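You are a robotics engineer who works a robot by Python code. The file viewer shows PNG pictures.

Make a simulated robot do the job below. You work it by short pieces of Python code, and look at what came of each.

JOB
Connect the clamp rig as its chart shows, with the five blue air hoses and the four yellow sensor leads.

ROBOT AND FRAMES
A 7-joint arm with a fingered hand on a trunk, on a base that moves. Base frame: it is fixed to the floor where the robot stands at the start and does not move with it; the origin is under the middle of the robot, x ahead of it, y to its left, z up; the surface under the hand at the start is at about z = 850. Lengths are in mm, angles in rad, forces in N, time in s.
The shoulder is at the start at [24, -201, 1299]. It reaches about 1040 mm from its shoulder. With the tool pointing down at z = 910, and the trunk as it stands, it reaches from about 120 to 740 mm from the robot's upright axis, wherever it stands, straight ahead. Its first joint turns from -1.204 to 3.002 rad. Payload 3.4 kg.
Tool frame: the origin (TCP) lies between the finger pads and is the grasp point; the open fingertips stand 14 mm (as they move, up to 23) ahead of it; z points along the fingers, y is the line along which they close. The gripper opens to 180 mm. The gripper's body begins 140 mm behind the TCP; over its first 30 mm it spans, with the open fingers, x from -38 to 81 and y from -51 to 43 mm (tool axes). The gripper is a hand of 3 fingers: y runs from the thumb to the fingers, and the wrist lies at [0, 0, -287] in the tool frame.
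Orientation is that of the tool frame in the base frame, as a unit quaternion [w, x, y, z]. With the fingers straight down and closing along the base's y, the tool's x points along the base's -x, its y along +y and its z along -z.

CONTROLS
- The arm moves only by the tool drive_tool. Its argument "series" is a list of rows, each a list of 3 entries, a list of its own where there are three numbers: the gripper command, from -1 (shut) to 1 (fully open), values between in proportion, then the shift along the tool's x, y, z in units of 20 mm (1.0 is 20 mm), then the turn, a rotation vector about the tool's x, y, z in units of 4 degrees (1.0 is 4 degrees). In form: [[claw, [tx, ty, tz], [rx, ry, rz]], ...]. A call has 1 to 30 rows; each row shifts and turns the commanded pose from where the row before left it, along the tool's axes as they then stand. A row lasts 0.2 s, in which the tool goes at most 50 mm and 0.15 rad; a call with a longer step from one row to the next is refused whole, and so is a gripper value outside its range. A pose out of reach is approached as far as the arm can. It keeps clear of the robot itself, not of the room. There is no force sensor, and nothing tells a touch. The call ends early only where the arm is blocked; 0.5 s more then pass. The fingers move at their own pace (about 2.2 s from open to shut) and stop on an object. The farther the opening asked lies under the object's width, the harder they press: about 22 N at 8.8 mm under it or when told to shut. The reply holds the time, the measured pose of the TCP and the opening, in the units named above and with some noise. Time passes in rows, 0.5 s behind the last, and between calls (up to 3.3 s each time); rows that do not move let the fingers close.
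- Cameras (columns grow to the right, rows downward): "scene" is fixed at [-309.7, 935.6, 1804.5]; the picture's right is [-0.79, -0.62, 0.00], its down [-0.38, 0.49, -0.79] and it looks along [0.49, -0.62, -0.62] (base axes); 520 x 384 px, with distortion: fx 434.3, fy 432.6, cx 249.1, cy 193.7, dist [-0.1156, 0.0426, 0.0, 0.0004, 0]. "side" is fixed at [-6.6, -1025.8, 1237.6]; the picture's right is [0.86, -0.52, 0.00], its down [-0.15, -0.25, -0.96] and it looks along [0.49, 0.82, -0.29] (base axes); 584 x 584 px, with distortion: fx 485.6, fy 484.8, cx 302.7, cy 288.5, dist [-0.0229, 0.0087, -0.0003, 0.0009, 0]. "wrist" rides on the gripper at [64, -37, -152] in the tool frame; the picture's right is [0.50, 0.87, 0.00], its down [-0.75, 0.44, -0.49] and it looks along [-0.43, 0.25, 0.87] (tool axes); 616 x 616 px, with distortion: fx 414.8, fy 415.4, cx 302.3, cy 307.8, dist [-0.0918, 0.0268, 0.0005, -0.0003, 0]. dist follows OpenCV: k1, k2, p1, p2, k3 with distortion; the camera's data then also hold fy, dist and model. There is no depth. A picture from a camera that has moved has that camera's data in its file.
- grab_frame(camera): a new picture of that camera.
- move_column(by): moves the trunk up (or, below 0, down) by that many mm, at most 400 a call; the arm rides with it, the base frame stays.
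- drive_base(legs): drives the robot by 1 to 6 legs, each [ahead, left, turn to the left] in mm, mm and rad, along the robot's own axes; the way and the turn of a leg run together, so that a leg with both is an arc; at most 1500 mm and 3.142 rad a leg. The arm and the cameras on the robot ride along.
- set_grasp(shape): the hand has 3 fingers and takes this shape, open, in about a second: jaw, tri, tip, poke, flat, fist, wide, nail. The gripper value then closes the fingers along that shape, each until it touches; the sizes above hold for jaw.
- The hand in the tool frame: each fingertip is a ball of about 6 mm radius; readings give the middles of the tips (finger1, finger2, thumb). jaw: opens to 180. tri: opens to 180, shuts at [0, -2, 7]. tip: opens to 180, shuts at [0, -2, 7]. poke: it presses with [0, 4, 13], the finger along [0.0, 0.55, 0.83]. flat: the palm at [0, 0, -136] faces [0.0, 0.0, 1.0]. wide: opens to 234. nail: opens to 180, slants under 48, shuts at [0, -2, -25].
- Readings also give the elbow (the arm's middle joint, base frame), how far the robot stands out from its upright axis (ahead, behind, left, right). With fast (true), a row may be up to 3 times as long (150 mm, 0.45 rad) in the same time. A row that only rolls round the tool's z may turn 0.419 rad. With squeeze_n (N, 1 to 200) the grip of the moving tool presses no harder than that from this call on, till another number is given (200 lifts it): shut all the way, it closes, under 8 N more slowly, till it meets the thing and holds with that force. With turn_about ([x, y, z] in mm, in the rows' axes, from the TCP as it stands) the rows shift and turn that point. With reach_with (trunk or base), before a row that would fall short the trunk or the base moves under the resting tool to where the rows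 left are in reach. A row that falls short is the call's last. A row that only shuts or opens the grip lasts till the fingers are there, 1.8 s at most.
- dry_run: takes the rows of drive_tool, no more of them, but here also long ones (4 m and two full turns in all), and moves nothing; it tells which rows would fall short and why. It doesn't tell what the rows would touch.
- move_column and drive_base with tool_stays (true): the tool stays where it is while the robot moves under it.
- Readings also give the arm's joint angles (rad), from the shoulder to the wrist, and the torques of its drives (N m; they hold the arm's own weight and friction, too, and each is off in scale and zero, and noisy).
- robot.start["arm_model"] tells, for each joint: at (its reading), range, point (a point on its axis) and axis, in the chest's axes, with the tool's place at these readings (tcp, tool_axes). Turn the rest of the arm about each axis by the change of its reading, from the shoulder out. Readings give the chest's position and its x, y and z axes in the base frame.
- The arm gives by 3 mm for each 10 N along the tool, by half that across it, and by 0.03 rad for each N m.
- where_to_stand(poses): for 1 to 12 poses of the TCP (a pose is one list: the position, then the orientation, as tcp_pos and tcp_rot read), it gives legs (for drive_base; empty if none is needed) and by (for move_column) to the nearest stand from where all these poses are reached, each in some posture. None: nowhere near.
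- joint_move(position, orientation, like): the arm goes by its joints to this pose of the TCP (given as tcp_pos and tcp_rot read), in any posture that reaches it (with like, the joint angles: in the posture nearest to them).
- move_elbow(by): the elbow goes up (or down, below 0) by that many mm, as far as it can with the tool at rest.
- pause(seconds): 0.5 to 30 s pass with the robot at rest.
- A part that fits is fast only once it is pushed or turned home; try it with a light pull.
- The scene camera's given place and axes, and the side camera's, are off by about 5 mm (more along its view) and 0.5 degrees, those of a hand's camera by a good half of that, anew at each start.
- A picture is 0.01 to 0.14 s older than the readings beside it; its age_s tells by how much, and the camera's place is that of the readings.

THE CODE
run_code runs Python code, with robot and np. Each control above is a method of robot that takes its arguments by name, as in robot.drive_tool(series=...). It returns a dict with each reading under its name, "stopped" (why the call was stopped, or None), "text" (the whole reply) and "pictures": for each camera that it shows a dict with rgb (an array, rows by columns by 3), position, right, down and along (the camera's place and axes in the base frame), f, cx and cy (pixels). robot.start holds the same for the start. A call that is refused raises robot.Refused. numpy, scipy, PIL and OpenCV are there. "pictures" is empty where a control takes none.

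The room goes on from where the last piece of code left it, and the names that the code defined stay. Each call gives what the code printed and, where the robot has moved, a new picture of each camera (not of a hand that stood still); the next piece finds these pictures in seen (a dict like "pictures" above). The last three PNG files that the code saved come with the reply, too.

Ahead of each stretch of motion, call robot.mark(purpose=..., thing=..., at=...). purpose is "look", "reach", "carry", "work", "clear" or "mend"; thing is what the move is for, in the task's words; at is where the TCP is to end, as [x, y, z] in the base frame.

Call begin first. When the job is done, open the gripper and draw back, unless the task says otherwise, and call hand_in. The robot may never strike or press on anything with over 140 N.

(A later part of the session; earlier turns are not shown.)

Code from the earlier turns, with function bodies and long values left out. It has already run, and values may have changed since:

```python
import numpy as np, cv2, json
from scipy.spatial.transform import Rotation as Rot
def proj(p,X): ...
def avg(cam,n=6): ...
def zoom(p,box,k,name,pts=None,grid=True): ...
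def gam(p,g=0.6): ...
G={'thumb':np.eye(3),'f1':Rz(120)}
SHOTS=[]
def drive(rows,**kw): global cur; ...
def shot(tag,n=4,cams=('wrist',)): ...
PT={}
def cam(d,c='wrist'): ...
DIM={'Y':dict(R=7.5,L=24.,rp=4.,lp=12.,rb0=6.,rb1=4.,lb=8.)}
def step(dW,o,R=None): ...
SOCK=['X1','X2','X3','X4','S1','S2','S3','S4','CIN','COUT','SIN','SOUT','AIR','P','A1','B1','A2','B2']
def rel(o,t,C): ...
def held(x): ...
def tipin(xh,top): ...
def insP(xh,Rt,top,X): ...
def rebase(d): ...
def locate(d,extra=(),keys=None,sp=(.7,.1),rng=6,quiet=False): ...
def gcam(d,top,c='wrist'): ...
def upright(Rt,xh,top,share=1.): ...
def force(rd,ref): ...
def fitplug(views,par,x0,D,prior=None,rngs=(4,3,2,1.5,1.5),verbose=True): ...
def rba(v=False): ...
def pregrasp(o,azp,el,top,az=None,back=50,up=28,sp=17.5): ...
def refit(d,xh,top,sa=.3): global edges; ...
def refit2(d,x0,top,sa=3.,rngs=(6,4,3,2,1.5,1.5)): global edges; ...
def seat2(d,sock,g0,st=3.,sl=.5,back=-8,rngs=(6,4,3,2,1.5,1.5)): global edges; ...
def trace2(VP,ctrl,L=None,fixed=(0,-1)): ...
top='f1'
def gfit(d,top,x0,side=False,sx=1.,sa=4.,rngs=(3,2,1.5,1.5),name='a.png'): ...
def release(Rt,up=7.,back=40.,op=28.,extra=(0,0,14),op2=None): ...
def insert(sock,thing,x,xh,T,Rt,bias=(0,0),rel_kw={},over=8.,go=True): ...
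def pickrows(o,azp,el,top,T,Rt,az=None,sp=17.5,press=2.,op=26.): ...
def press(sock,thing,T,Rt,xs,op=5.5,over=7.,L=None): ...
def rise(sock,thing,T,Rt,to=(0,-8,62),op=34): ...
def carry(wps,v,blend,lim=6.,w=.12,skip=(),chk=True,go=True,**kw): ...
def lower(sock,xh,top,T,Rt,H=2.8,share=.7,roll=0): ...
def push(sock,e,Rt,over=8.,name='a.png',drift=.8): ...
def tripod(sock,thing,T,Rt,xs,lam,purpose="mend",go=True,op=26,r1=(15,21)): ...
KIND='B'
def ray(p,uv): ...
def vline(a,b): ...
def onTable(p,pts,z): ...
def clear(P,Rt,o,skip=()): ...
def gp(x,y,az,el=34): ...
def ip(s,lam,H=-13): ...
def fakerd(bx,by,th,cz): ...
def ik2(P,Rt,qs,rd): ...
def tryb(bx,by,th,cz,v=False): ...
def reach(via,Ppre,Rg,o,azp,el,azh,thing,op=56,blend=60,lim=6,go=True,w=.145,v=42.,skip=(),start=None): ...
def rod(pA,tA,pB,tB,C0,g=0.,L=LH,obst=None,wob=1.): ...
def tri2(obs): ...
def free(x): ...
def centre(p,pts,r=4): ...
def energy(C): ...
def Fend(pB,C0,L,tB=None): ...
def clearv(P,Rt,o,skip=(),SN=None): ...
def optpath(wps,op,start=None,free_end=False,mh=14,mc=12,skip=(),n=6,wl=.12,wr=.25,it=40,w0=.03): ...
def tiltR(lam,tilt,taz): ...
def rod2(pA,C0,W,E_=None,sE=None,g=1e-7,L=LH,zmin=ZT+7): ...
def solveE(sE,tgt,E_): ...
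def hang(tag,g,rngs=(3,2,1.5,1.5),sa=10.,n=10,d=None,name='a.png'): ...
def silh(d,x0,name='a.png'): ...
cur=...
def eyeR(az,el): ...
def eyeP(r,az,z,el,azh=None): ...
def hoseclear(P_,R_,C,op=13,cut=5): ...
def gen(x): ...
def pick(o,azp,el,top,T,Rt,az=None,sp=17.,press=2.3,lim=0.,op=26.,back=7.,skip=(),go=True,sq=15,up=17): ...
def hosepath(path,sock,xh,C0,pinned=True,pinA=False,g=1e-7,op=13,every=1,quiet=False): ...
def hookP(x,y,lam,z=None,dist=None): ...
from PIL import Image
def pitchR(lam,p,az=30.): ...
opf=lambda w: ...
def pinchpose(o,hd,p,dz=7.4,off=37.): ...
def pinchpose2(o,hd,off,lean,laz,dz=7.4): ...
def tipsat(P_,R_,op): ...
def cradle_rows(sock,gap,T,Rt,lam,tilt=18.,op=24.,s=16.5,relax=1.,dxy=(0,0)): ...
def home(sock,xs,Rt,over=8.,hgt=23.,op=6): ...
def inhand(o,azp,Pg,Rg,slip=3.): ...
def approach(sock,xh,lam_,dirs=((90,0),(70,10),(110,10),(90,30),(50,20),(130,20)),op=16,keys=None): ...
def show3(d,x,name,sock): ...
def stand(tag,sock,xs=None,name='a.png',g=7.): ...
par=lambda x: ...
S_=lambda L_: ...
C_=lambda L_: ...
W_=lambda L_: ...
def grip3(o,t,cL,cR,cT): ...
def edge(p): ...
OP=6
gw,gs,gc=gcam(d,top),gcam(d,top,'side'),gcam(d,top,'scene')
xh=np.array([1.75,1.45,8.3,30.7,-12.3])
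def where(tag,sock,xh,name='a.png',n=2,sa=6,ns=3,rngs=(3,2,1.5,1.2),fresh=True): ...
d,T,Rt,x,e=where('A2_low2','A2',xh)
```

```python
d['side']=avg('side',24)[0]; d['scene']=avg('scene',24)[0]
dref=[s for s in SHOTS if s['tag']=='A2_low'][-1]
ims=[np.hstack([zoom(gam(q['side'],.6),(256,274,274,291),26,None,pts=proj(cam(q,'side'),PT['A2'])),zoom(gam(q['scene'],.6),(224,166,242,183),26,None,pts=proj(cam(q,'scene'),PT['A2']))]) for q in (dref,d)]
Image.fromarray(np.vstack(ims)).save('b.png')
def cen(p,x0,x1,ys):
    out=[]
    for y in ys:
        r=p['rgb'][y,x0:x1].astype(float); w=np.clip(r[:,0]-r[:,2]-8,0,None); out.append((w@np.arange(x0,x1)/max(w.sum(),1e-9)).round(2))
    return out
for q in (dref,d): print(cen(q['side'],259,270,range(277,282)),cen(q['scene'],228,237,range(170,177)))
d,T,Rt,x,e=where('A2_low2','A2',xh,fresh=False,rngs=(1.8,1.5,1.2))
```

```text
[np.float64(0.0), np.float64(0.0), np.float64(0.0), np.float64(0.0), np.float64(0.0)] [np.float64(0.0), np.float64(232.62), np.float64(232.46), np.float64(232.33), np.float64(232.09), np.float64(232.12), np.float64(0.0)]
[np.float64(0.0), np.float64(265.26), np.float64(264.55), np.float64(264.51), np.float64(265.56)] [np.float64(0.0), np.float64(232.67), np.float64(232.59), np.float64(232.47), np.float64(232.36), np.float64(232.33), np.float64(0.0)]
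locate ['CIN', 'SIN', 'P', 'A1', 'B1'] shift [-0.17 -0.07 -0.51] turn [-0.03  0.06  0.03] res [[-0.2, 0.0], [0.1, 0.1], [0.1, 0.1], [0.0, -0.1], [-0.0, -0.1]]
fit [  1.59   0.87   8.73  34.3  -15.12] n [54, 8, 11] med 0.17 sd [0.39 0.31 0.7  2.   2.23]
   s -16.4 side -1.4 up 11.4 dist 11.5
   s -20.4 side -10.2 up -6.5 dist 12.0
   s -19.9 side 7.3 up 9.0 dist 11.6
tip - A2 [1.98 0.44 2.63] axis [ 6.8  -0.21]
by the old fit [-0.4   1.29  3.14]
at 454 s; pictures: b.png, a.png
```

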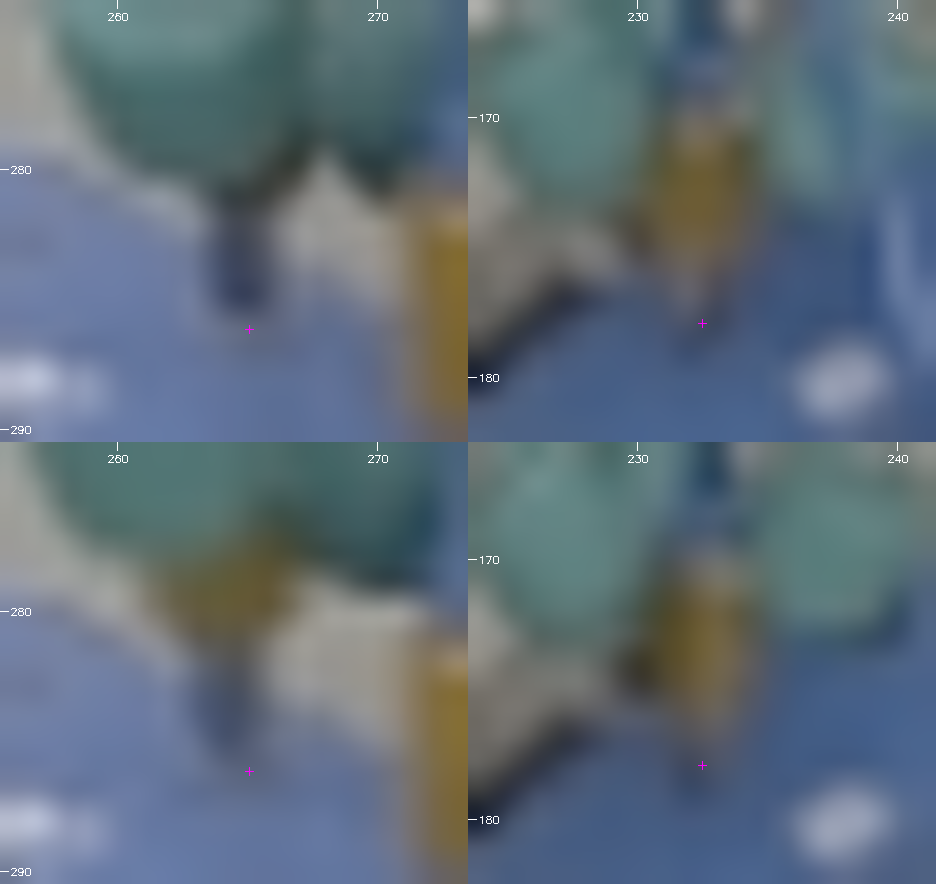

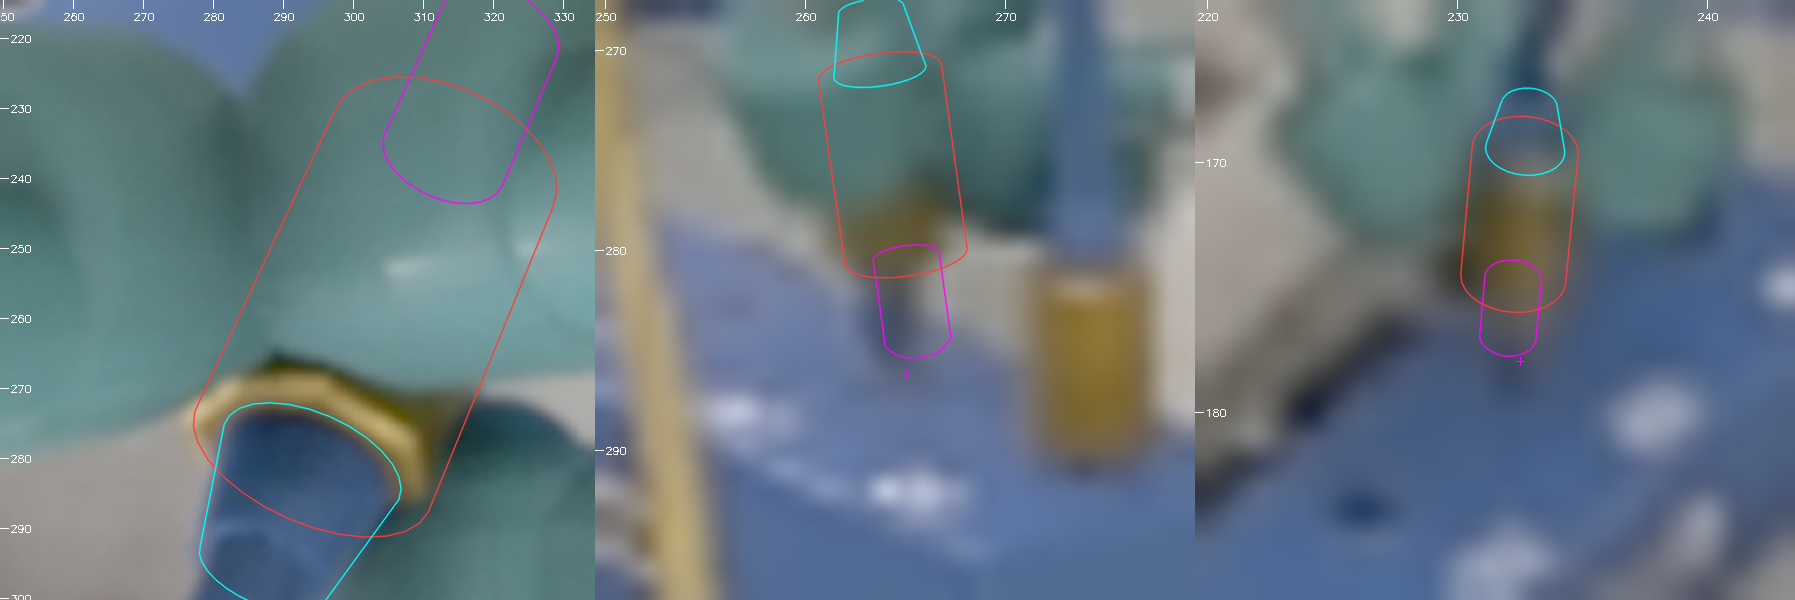

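```python
ref=dict(cur); T1=T.copy(); e=np.array([-.6,1.3,3.05])
robot.mark(purpose="work",thing="push the second hose's plug into A2",at=(T-e-[0,0,12]).tolist())
drive([step([-e[0],-e[1],-1.2],OP,Rt),step([0,0,-.6],OP,Rt),step([0,0,-1.5],OP,Rt),step([0,0,-1.5],OP,Rt),step([0,0,-1.2],OP,Rt)])
d,T,Rt,x,e_=where('A2_l3','A2',xh,rngs=(1.8,1.5,1.2),sa=1.5); print(T-T1,force(cur,ref))
```

```text
t 455.8 stopped None tcp [499.3, -18.0, 930.2] [-0.117, 0.934, -0.235, -0.244] open 13.9 tips [[7.0, -4.5, 3.3], [-3.4, 12.8, 5.2], [-0.5, -10.4, 5.0]]
   q [1.569, 0.873, -1.911, 0.74, -0.929, 1.702, -1.0] tq [21.01, 1.96, 6.23, -0.98, 0.51, 0.28, 0.06] elbow [257.8, -176.2, 1237.3] chest [-140.2, 203.4, 1257.6]
locate ['CIN', 'SIN', 'P', 'A1'] shift [-0.74  0.28 -0.03] turn [-0.07  0.03  0.03] res [[-0.4, -0.0], [0.3, 0.1], [0.0, -0.0], [0.0, -0.0]]
fit [  2.07   1.23   8.42  30.93 -12.96] n [56, 9, 9] med 0.15 sd [0.31 0.25 0.69 1.18 1.25]
   s -16.6 side -1.3 up 11.8 dist 11.9
   s -19.7 side -10.1 up -6.2 dist 11.8
   s -19.6 side 7.6 up 9.2 dist 11.9
tip - A2 [-0.04 -1.12 -2.4 ] axis [3.23 1.28]
by the old fit [-0.17 -0.91 -2.26]
[ 0.19 -2.21 -5.4 ] [0.43 1.12 1.9 ]
at 456 s; pictures: scene, wrist, side, a.png
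```

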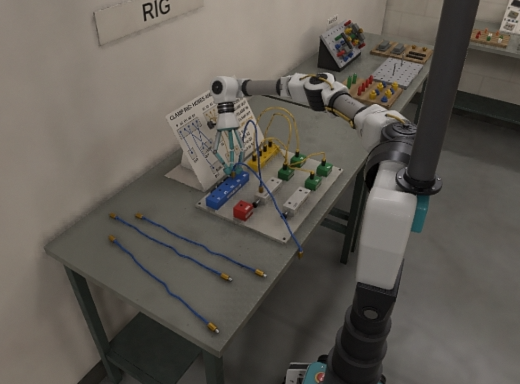

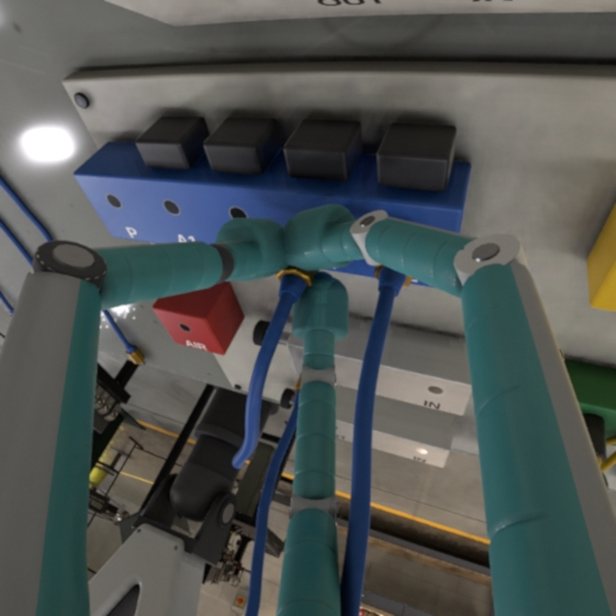

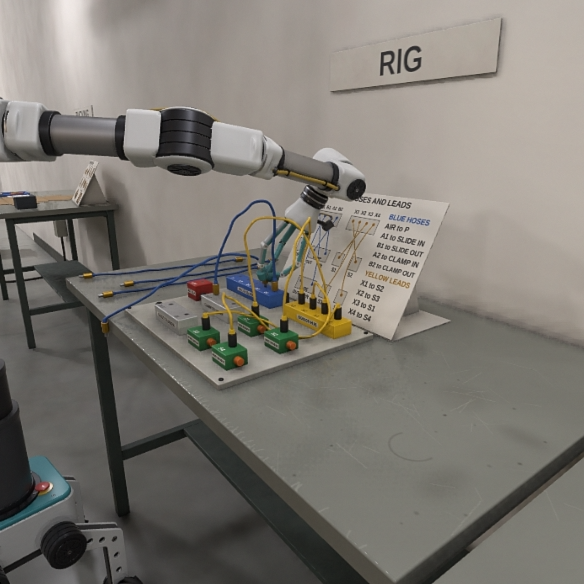

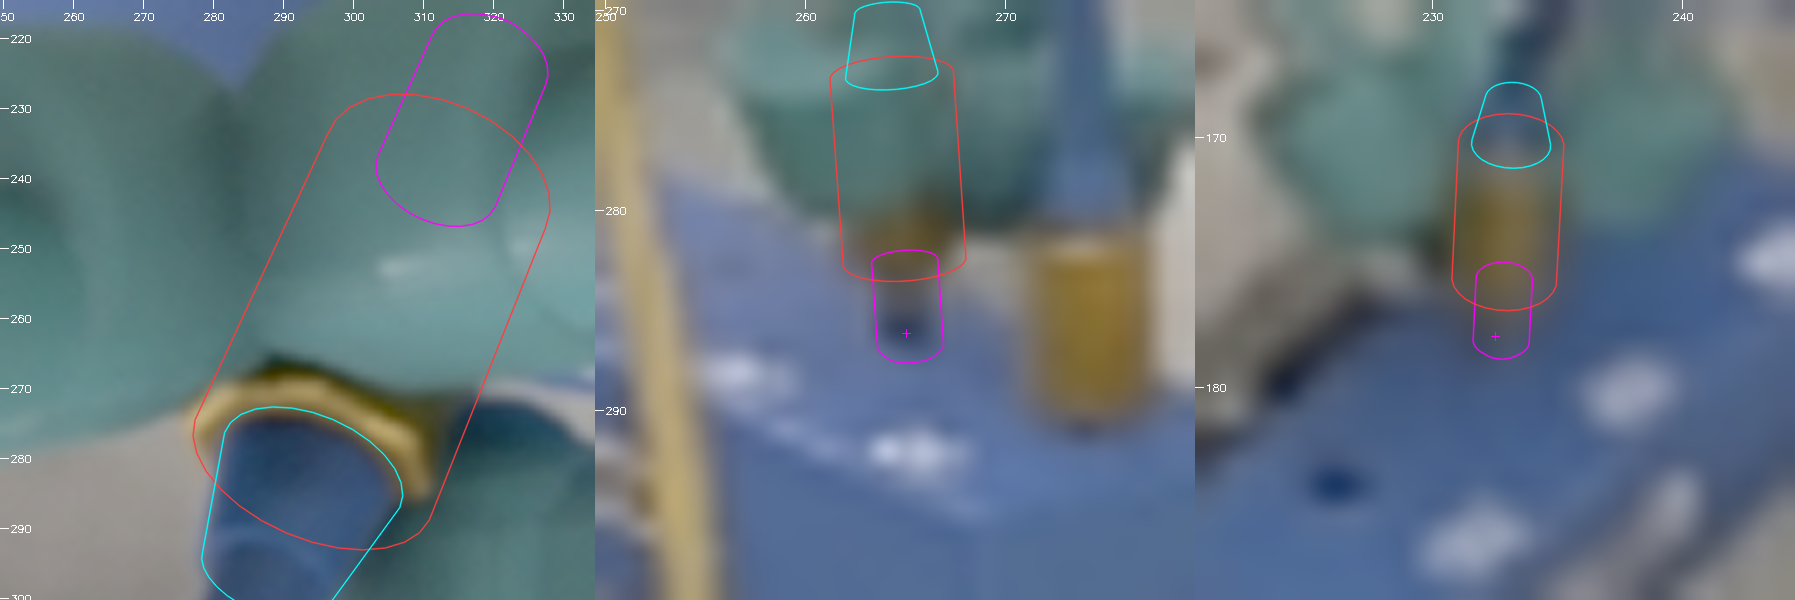

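```python
drive([step([.3,.3,-1.5],OP,Rt),step([.3,.3,-1.5],OP,Rt),step([.2,0,-1.5],OP,Rt)])
d,T,Rt,x,e_=where('A2_l4','A2',xh,rngs=(1.8,1.5,1.2),sa=2); print(T-T1,force(cur,ref))
```

```text
t 457.5 stopped None tcp [498.8, -16.8, 924.6] [-0.117, 0.933, -0.235, -0.245] open 8.4 tips [[6.2, -4.1, 3.6], [5.7, 6.1, 2.9], [-0.8, -7.6, 5.6]]
   q [1.56, 0.866, -1.911, 0.726, -0.927, 1.7, -1.007] tq [22.22, 1.72, 6.38, -0.06, 0.67, 0.53, 0.08] elbow [261.4, -171.5, 1236.2] chest [-140.3, 203.4, 1257.6]
locate ['CIN', 'SIN', 'P', 'A1'] shift [-0.28 -1.34 -0.27] turn [-0.04  0.1   0.05] res [[-0.1, 0.1], [0.1, 0.0], [-0.0, -0.0], [0.1, -0.0]]
fit [  1.74   4.56   8.39  30.69 -12.3 ] n [0, 1, 2] med 0.00 sd [0.99 3.5  0.98 2.   1.99]
   s -15.3 side -5.8 up 10.9 dist 12.4
   s -15.5 side -13.1 up 3.7 dist 13.6
   s -17.6 side 1.4 up 8.3 dist 8.4
tip - A2 [-0.21  0.75 -5.87] axis [2.52 0.92]
by the old fit [ 1.13 -1.66 -7.33]
[  1.51  -2.86 -10.45] [1.24 0.57 1.07]
at 461 s; pictures: scene, wrist, side, a.png
```

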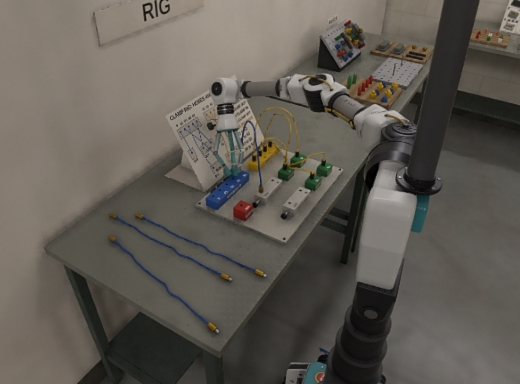

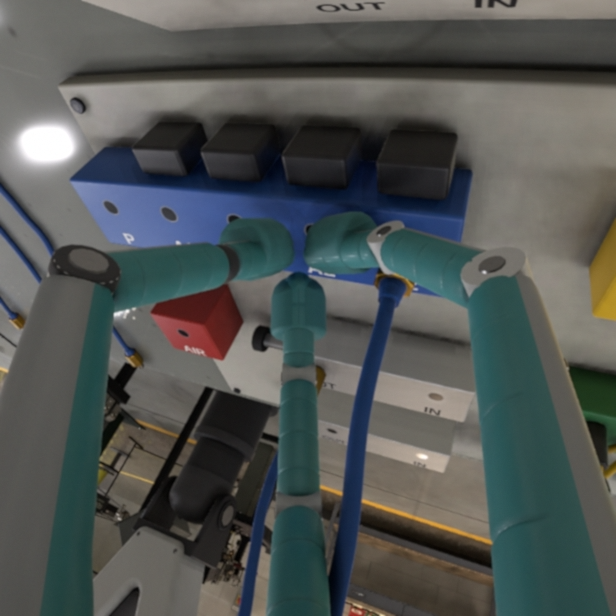

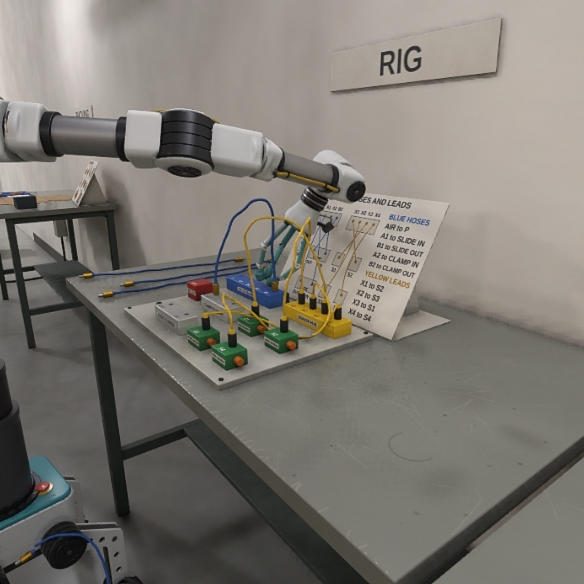

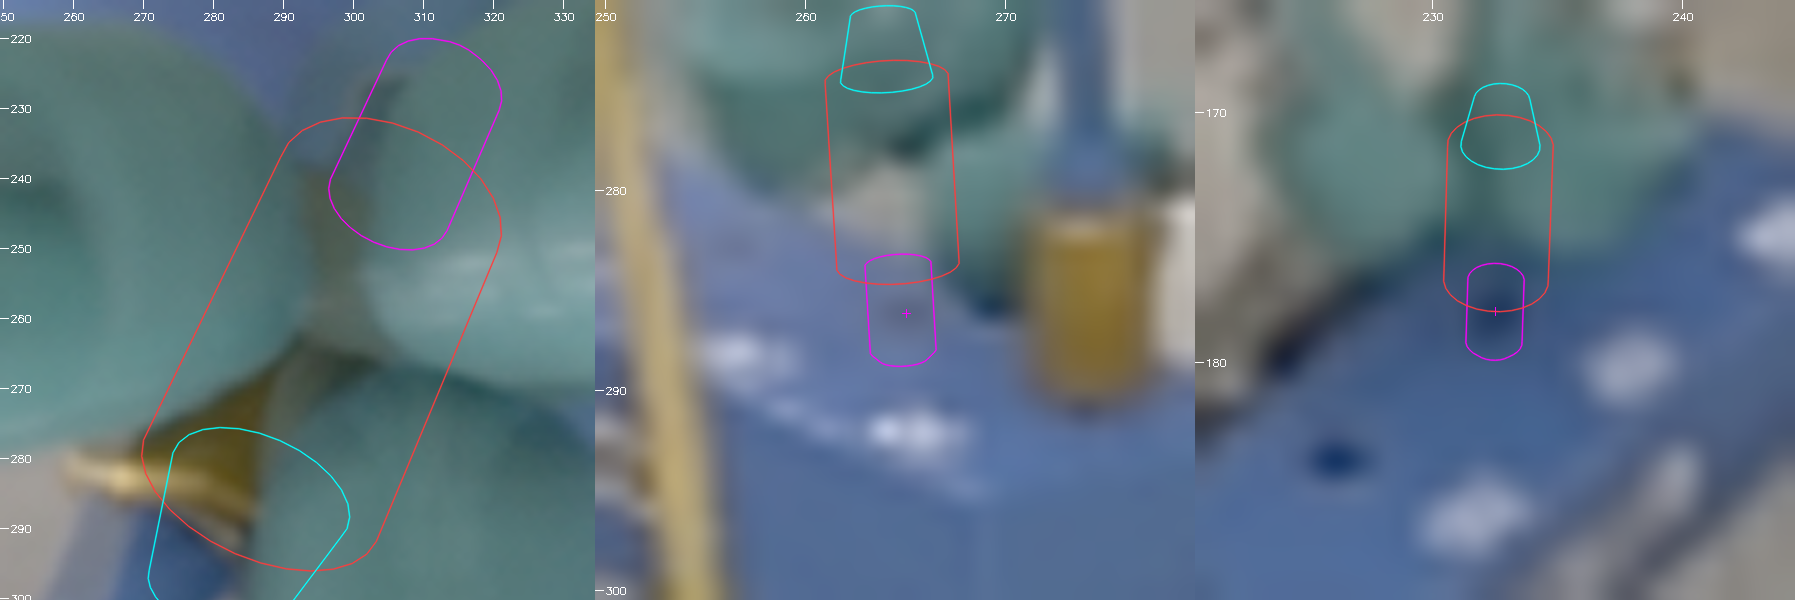

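```python
d=rebase(shot('H2_fell',12,('wrist','side','scene'))); ps,pc=cam(d,'side'),cam(d,'scene')
zoom(gam(ps,.6),(0,420,200,584),7,'z_side.png'); zoom(gam(pc,.55),(260,290,420,384),9,'z_scene.png')
print(cur['text']); print(robot.start.keys()); print(robot.start.get('text'))
```

```text
time_s: 457.5
tcp_pos: [498.8, -16.8, 924.6]
tcp_rot: [-0.117, 0.933, -0.235, -0.245]
opening: 8.4
shape: jaw
fingertips: [[6.2, -4.1, 3.6], [5.7, 6.1, 2.9], [-0.8, -7.6, 5.6]]
joint angles: [1.56, 0.866, -1.911, 0.726, -0.927, 1.7, -1.007]
joint torques: [22.22, 1.72, 6.38, -0.06, 0.67, 0.53, 0.08]
elbow: [261.4, -171.5, 1236.2]
joints allow a turn about the tool's z of: [4.014, -1.92]
trunk travel left (down, up): [-361.0, 181.0]
robot x, y, heading: [-154.5, 205.5, 0.261]
stands out: [714.0, 279.0, 254.0, 625.0]
chest position: [-140.3, 203.4, 1257.6]
chest axes: [[0.9643, 0.2627, -0.0324], [-0.2626, 0.9649, 0.0056], [0.0327, 0.0031, 0.9995]]
dict_keys(['stopped', 'text', 'time_s', 'tcp_pos', 'tcp_rot', 'opening', 'shape', 'fingertips', 'joint angles', 'joint torques', 'elbow', 'trunk travel left (down, up)', 'robot x, y, heading', 'stands out', 'chest position', 'chest axes', 'pictures', 'arm_model'])
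time_s: 0.0
tcp_pos: [301.7, -569.9, 1058.3]
tcp_rot: [0.0, -0.001, 1.0, -0.001]
opening: 179.8
shape: jaw
fingertips: [[83.6, 47.8, 6.4], [-82.5, 47.3, 7.0], [0.1, -96.9, 7.2]]
joint angles: [1.044, 1.915, -1.072, 1.81, -1.412, 1.515, 1.506]
joint torques: [3.41, 11.3, 9.89, -0.1, 0.67, -0.07, 0.13]
elbow: [-55.9, -572.2, 1366.8]
trunk travel left (down, up): [-405.0, 137.0]
robot x, y, heading: [3.8, 0.4, -0.003]
stands out: [393.0, 258.0, 238.0, 681.0]
chest position: [4.3, -9.6, 1299.8]
chest axes: [[0.9999, 0.0001, -0.0141], [0.0, 1.0, 0.0066], [0.0141, -0.0066, 0.9999]]
at 465 s; pictures: z_side.png, z_scene.png
```

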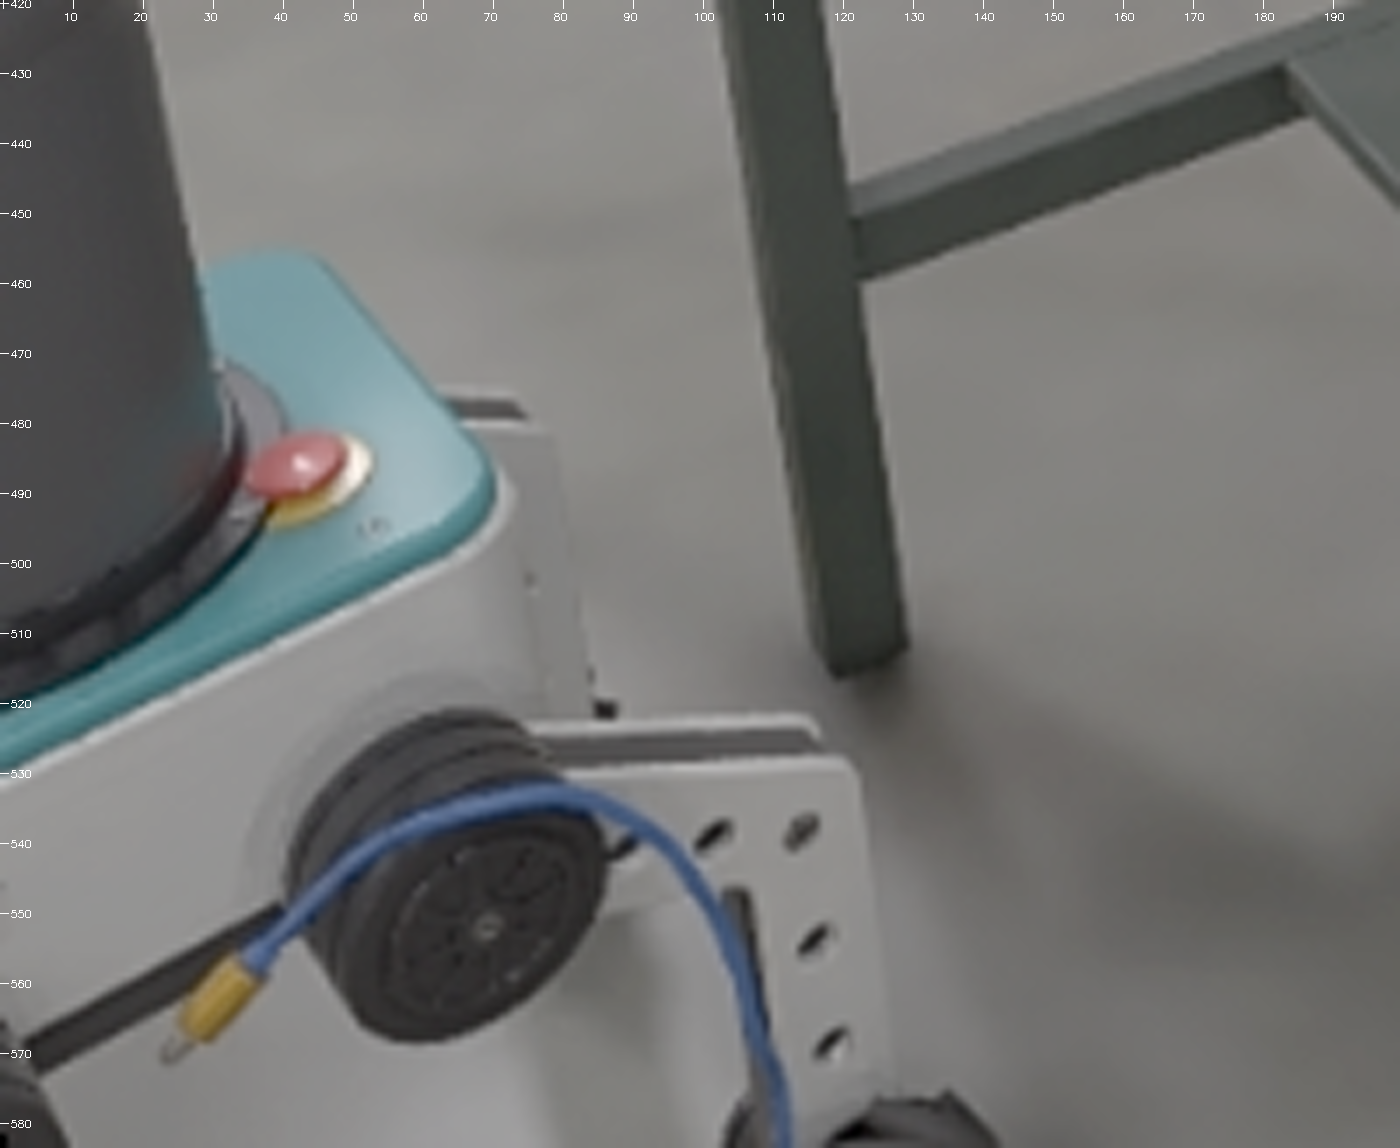

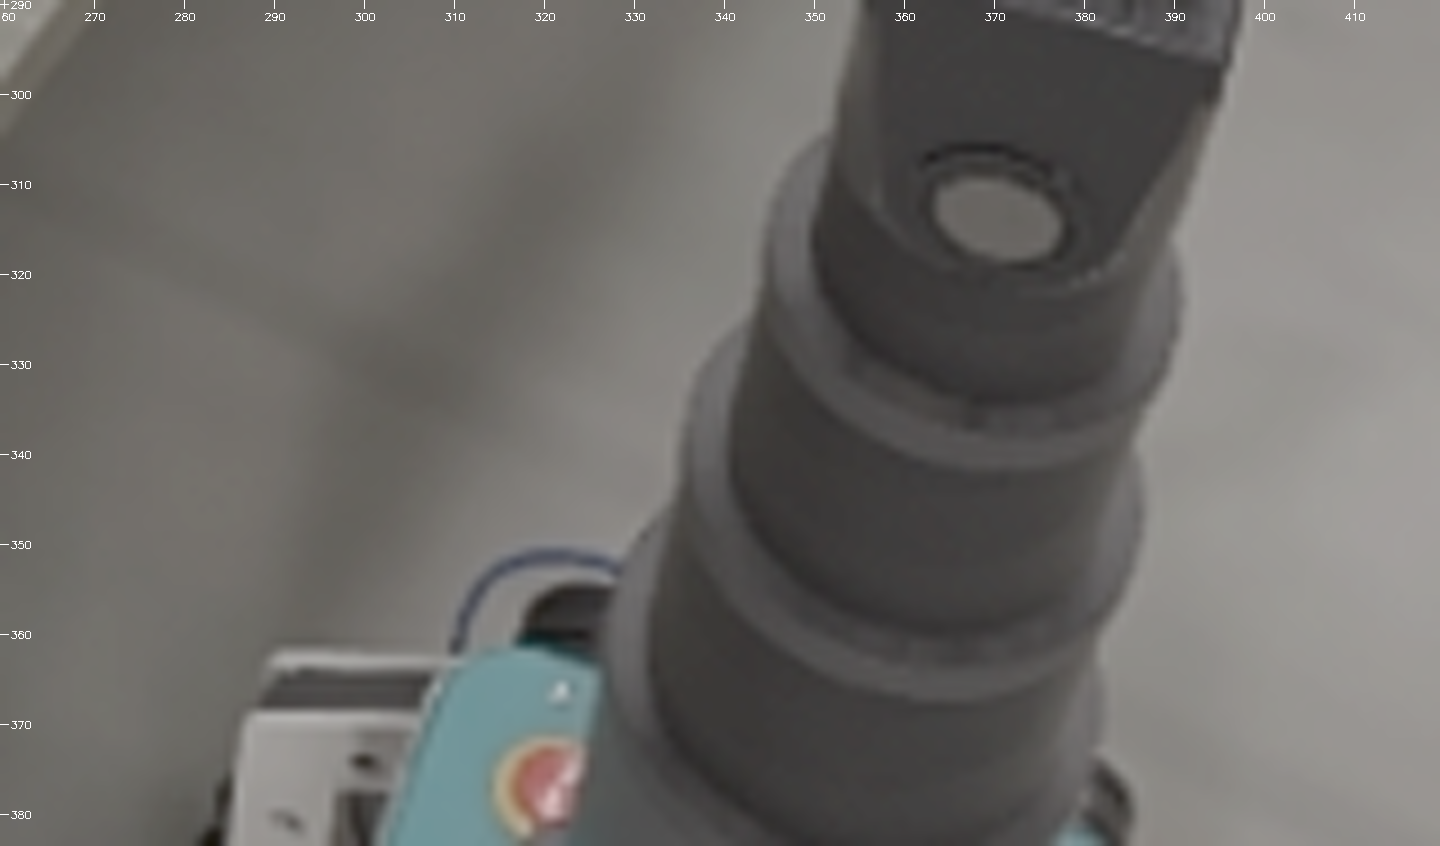

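```python
import inspect
from PIL import Image
fr={c:robot.grab_frame(camera=c) for c in ['scene','side','wrist']}
print(fr['scene'].keys())
pp={c:fr[c]['pictures'][c] for c in fr}
Image.fromarray(cv2.resize(pp['scene']['rgb'],None,fx=3,fy=3,interpolation=cv2.INTER_CUBIC)).save('a.png')
Image.fromarray(cv2.resize(pp['side']['rgb'],None,fx=2.5,fy=2.5,interpolation=cv2.INTER_CUBIC)).save('b.png')
Image.fromarray(cv2.resize(pp['wrist']['rgb'],None,fx=1.5,fy=1.5,interpolation=cv2.INTER_CUBIC)).save('c.png')
```

```text
dict_keys(['stopped', 'text', 'taken', 'pictures'])
at 465 s; pictures: a.png, b.png, c.png
```

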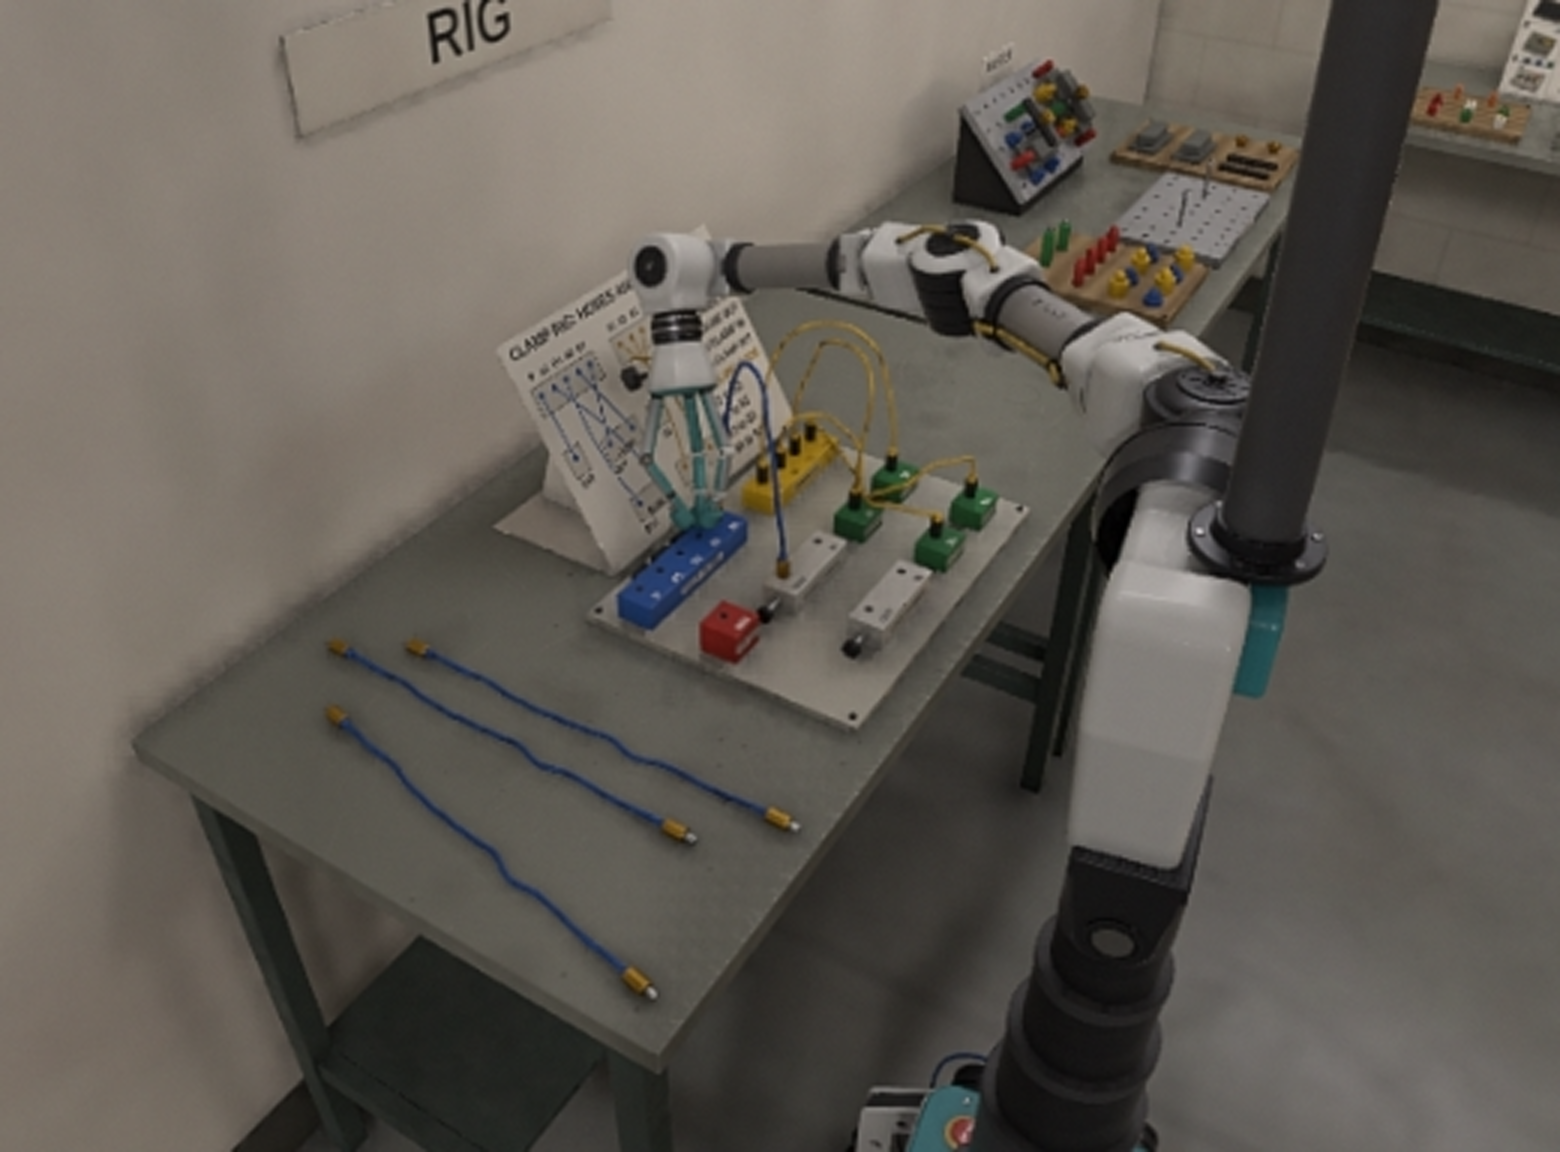

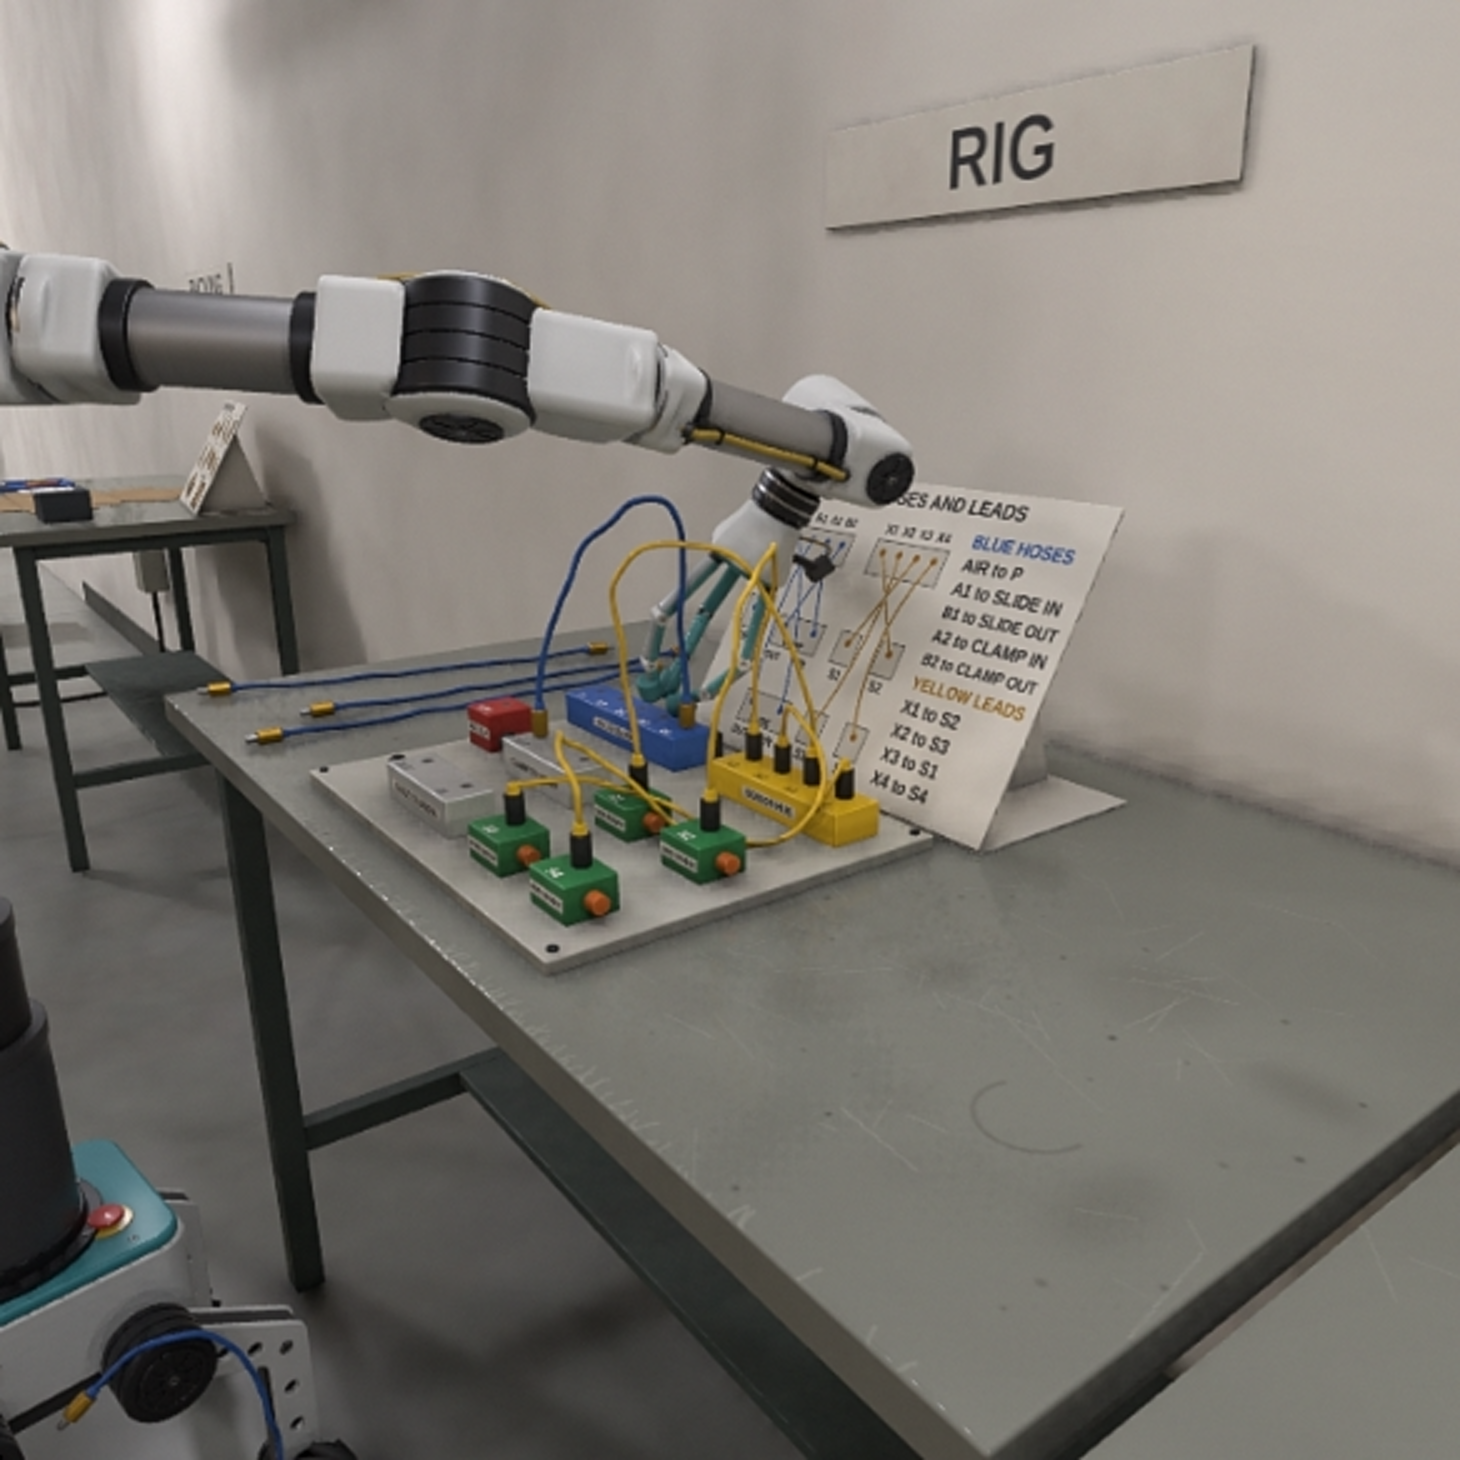

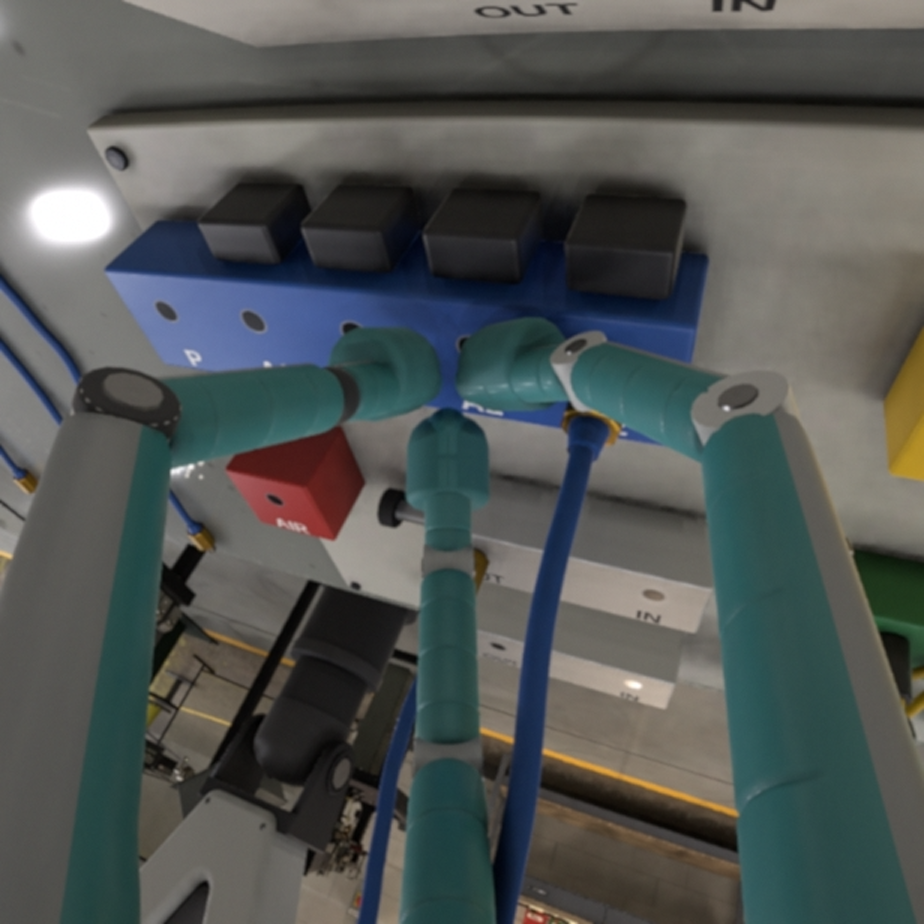

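```python
d=shot('H2_fell2',6,('scene','side'))
zoom(gam(d['side'],.6),(0,440,170,584),8,'a.png')
zoom(gam(d['scene'],.55),(270,320,400,384),12,'b.png')
print(robot.start.keys()); print(robot.start['arm_model'])
print(robot.start['text'])
```

```text
dict_keys(['stopped', 'text', 'time_s', 'tcp_pos', 'tcp_rot', 'opening', 'shape', 'fingertips', 'joint angles', 'joint torques', 'elbow', 'trunk travel left (down, up)', 'robot x, y, heading', 'stands out', 'chest position', 'chest axes', 'pictures', 'arm_model'])
{'at': [1.04388, 1.91445, -1.07111, 1.80991, -1.41145, 1.51564, 1.50622], 'range': [[-1.15192, 2.96706], [-0.40143, 2.56563], [-2.56563, 2.56563], [0.03491, 2.51327], [-2.86234, 2.86234], [-2.00713, 2.00713], [-3.00197, 3.00197]], 'point': [[19.0, -117.5, 1.4], [19.0, -192.4, 1.8], [-14.7, -301.0, 22.1], [-62.5, -563.8, 69.4], [49.0, -602.7, 70.3], [294.1, -552.1, 59.8], [294.9, -552.8, 4.8]], 'axis': [[-0.0001, -1.0, 0.0066], [-0.5021, -0.0056, -0.8648], [-0.2914, -0.9404, 0.1753], [0.0505, 0.1679, 0.9845], [0.9971, -0.0647, -0.0402], [0.0642, 0.9979, -0.0123], [0.0142, -0.0132, -0.9998]], 'slides': [False, False, False, False, False, False, False], 'tcp': [298.2, -555.9, -227.4], 'tool_axes': [[-0.9999, -0.0005, -0.0142], [-0.0003, 0.9999, -0.0132], [0.0142, -0.0132, -0.9998]]}
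time_s: 0.0
tcp_pos: [301.7, -569.9, 1058.3]
tcp_rot: [0.0, -0.001, 1.0, -0.001]
opening: 179.8
shape: jaw
fingertips: [[83.6, 47.8, 6.4], [-82.5, 47.3, 7.0], [0.1, -96.9, 7.2]]
joint angles: [1.044, 1.915, -1.072, 1.81, -1.412, 1.515, 1.506]
joint torques: [3.41, 11.3, 9.89, -0.1, 0.67, -0.07, 0.13]
elbow: [-55.9, -572.2, 1366.8]
trunk travel left (down, up): [-405.0, 137.0]
robot x, y, heading: [3.8, 0.4, -0.003]
stands out: [393.0, 258.0, 238.0, 681.0]
chest position: [4.3, -9.6, 1299.8]
chest axes: [[0.9999, 0.0001, -0.0141], [0.0, 1.0, 0.0066], [0.0141, -0.0066, 0.9999]]
at 465 s; pictures: a.png, b.png
```

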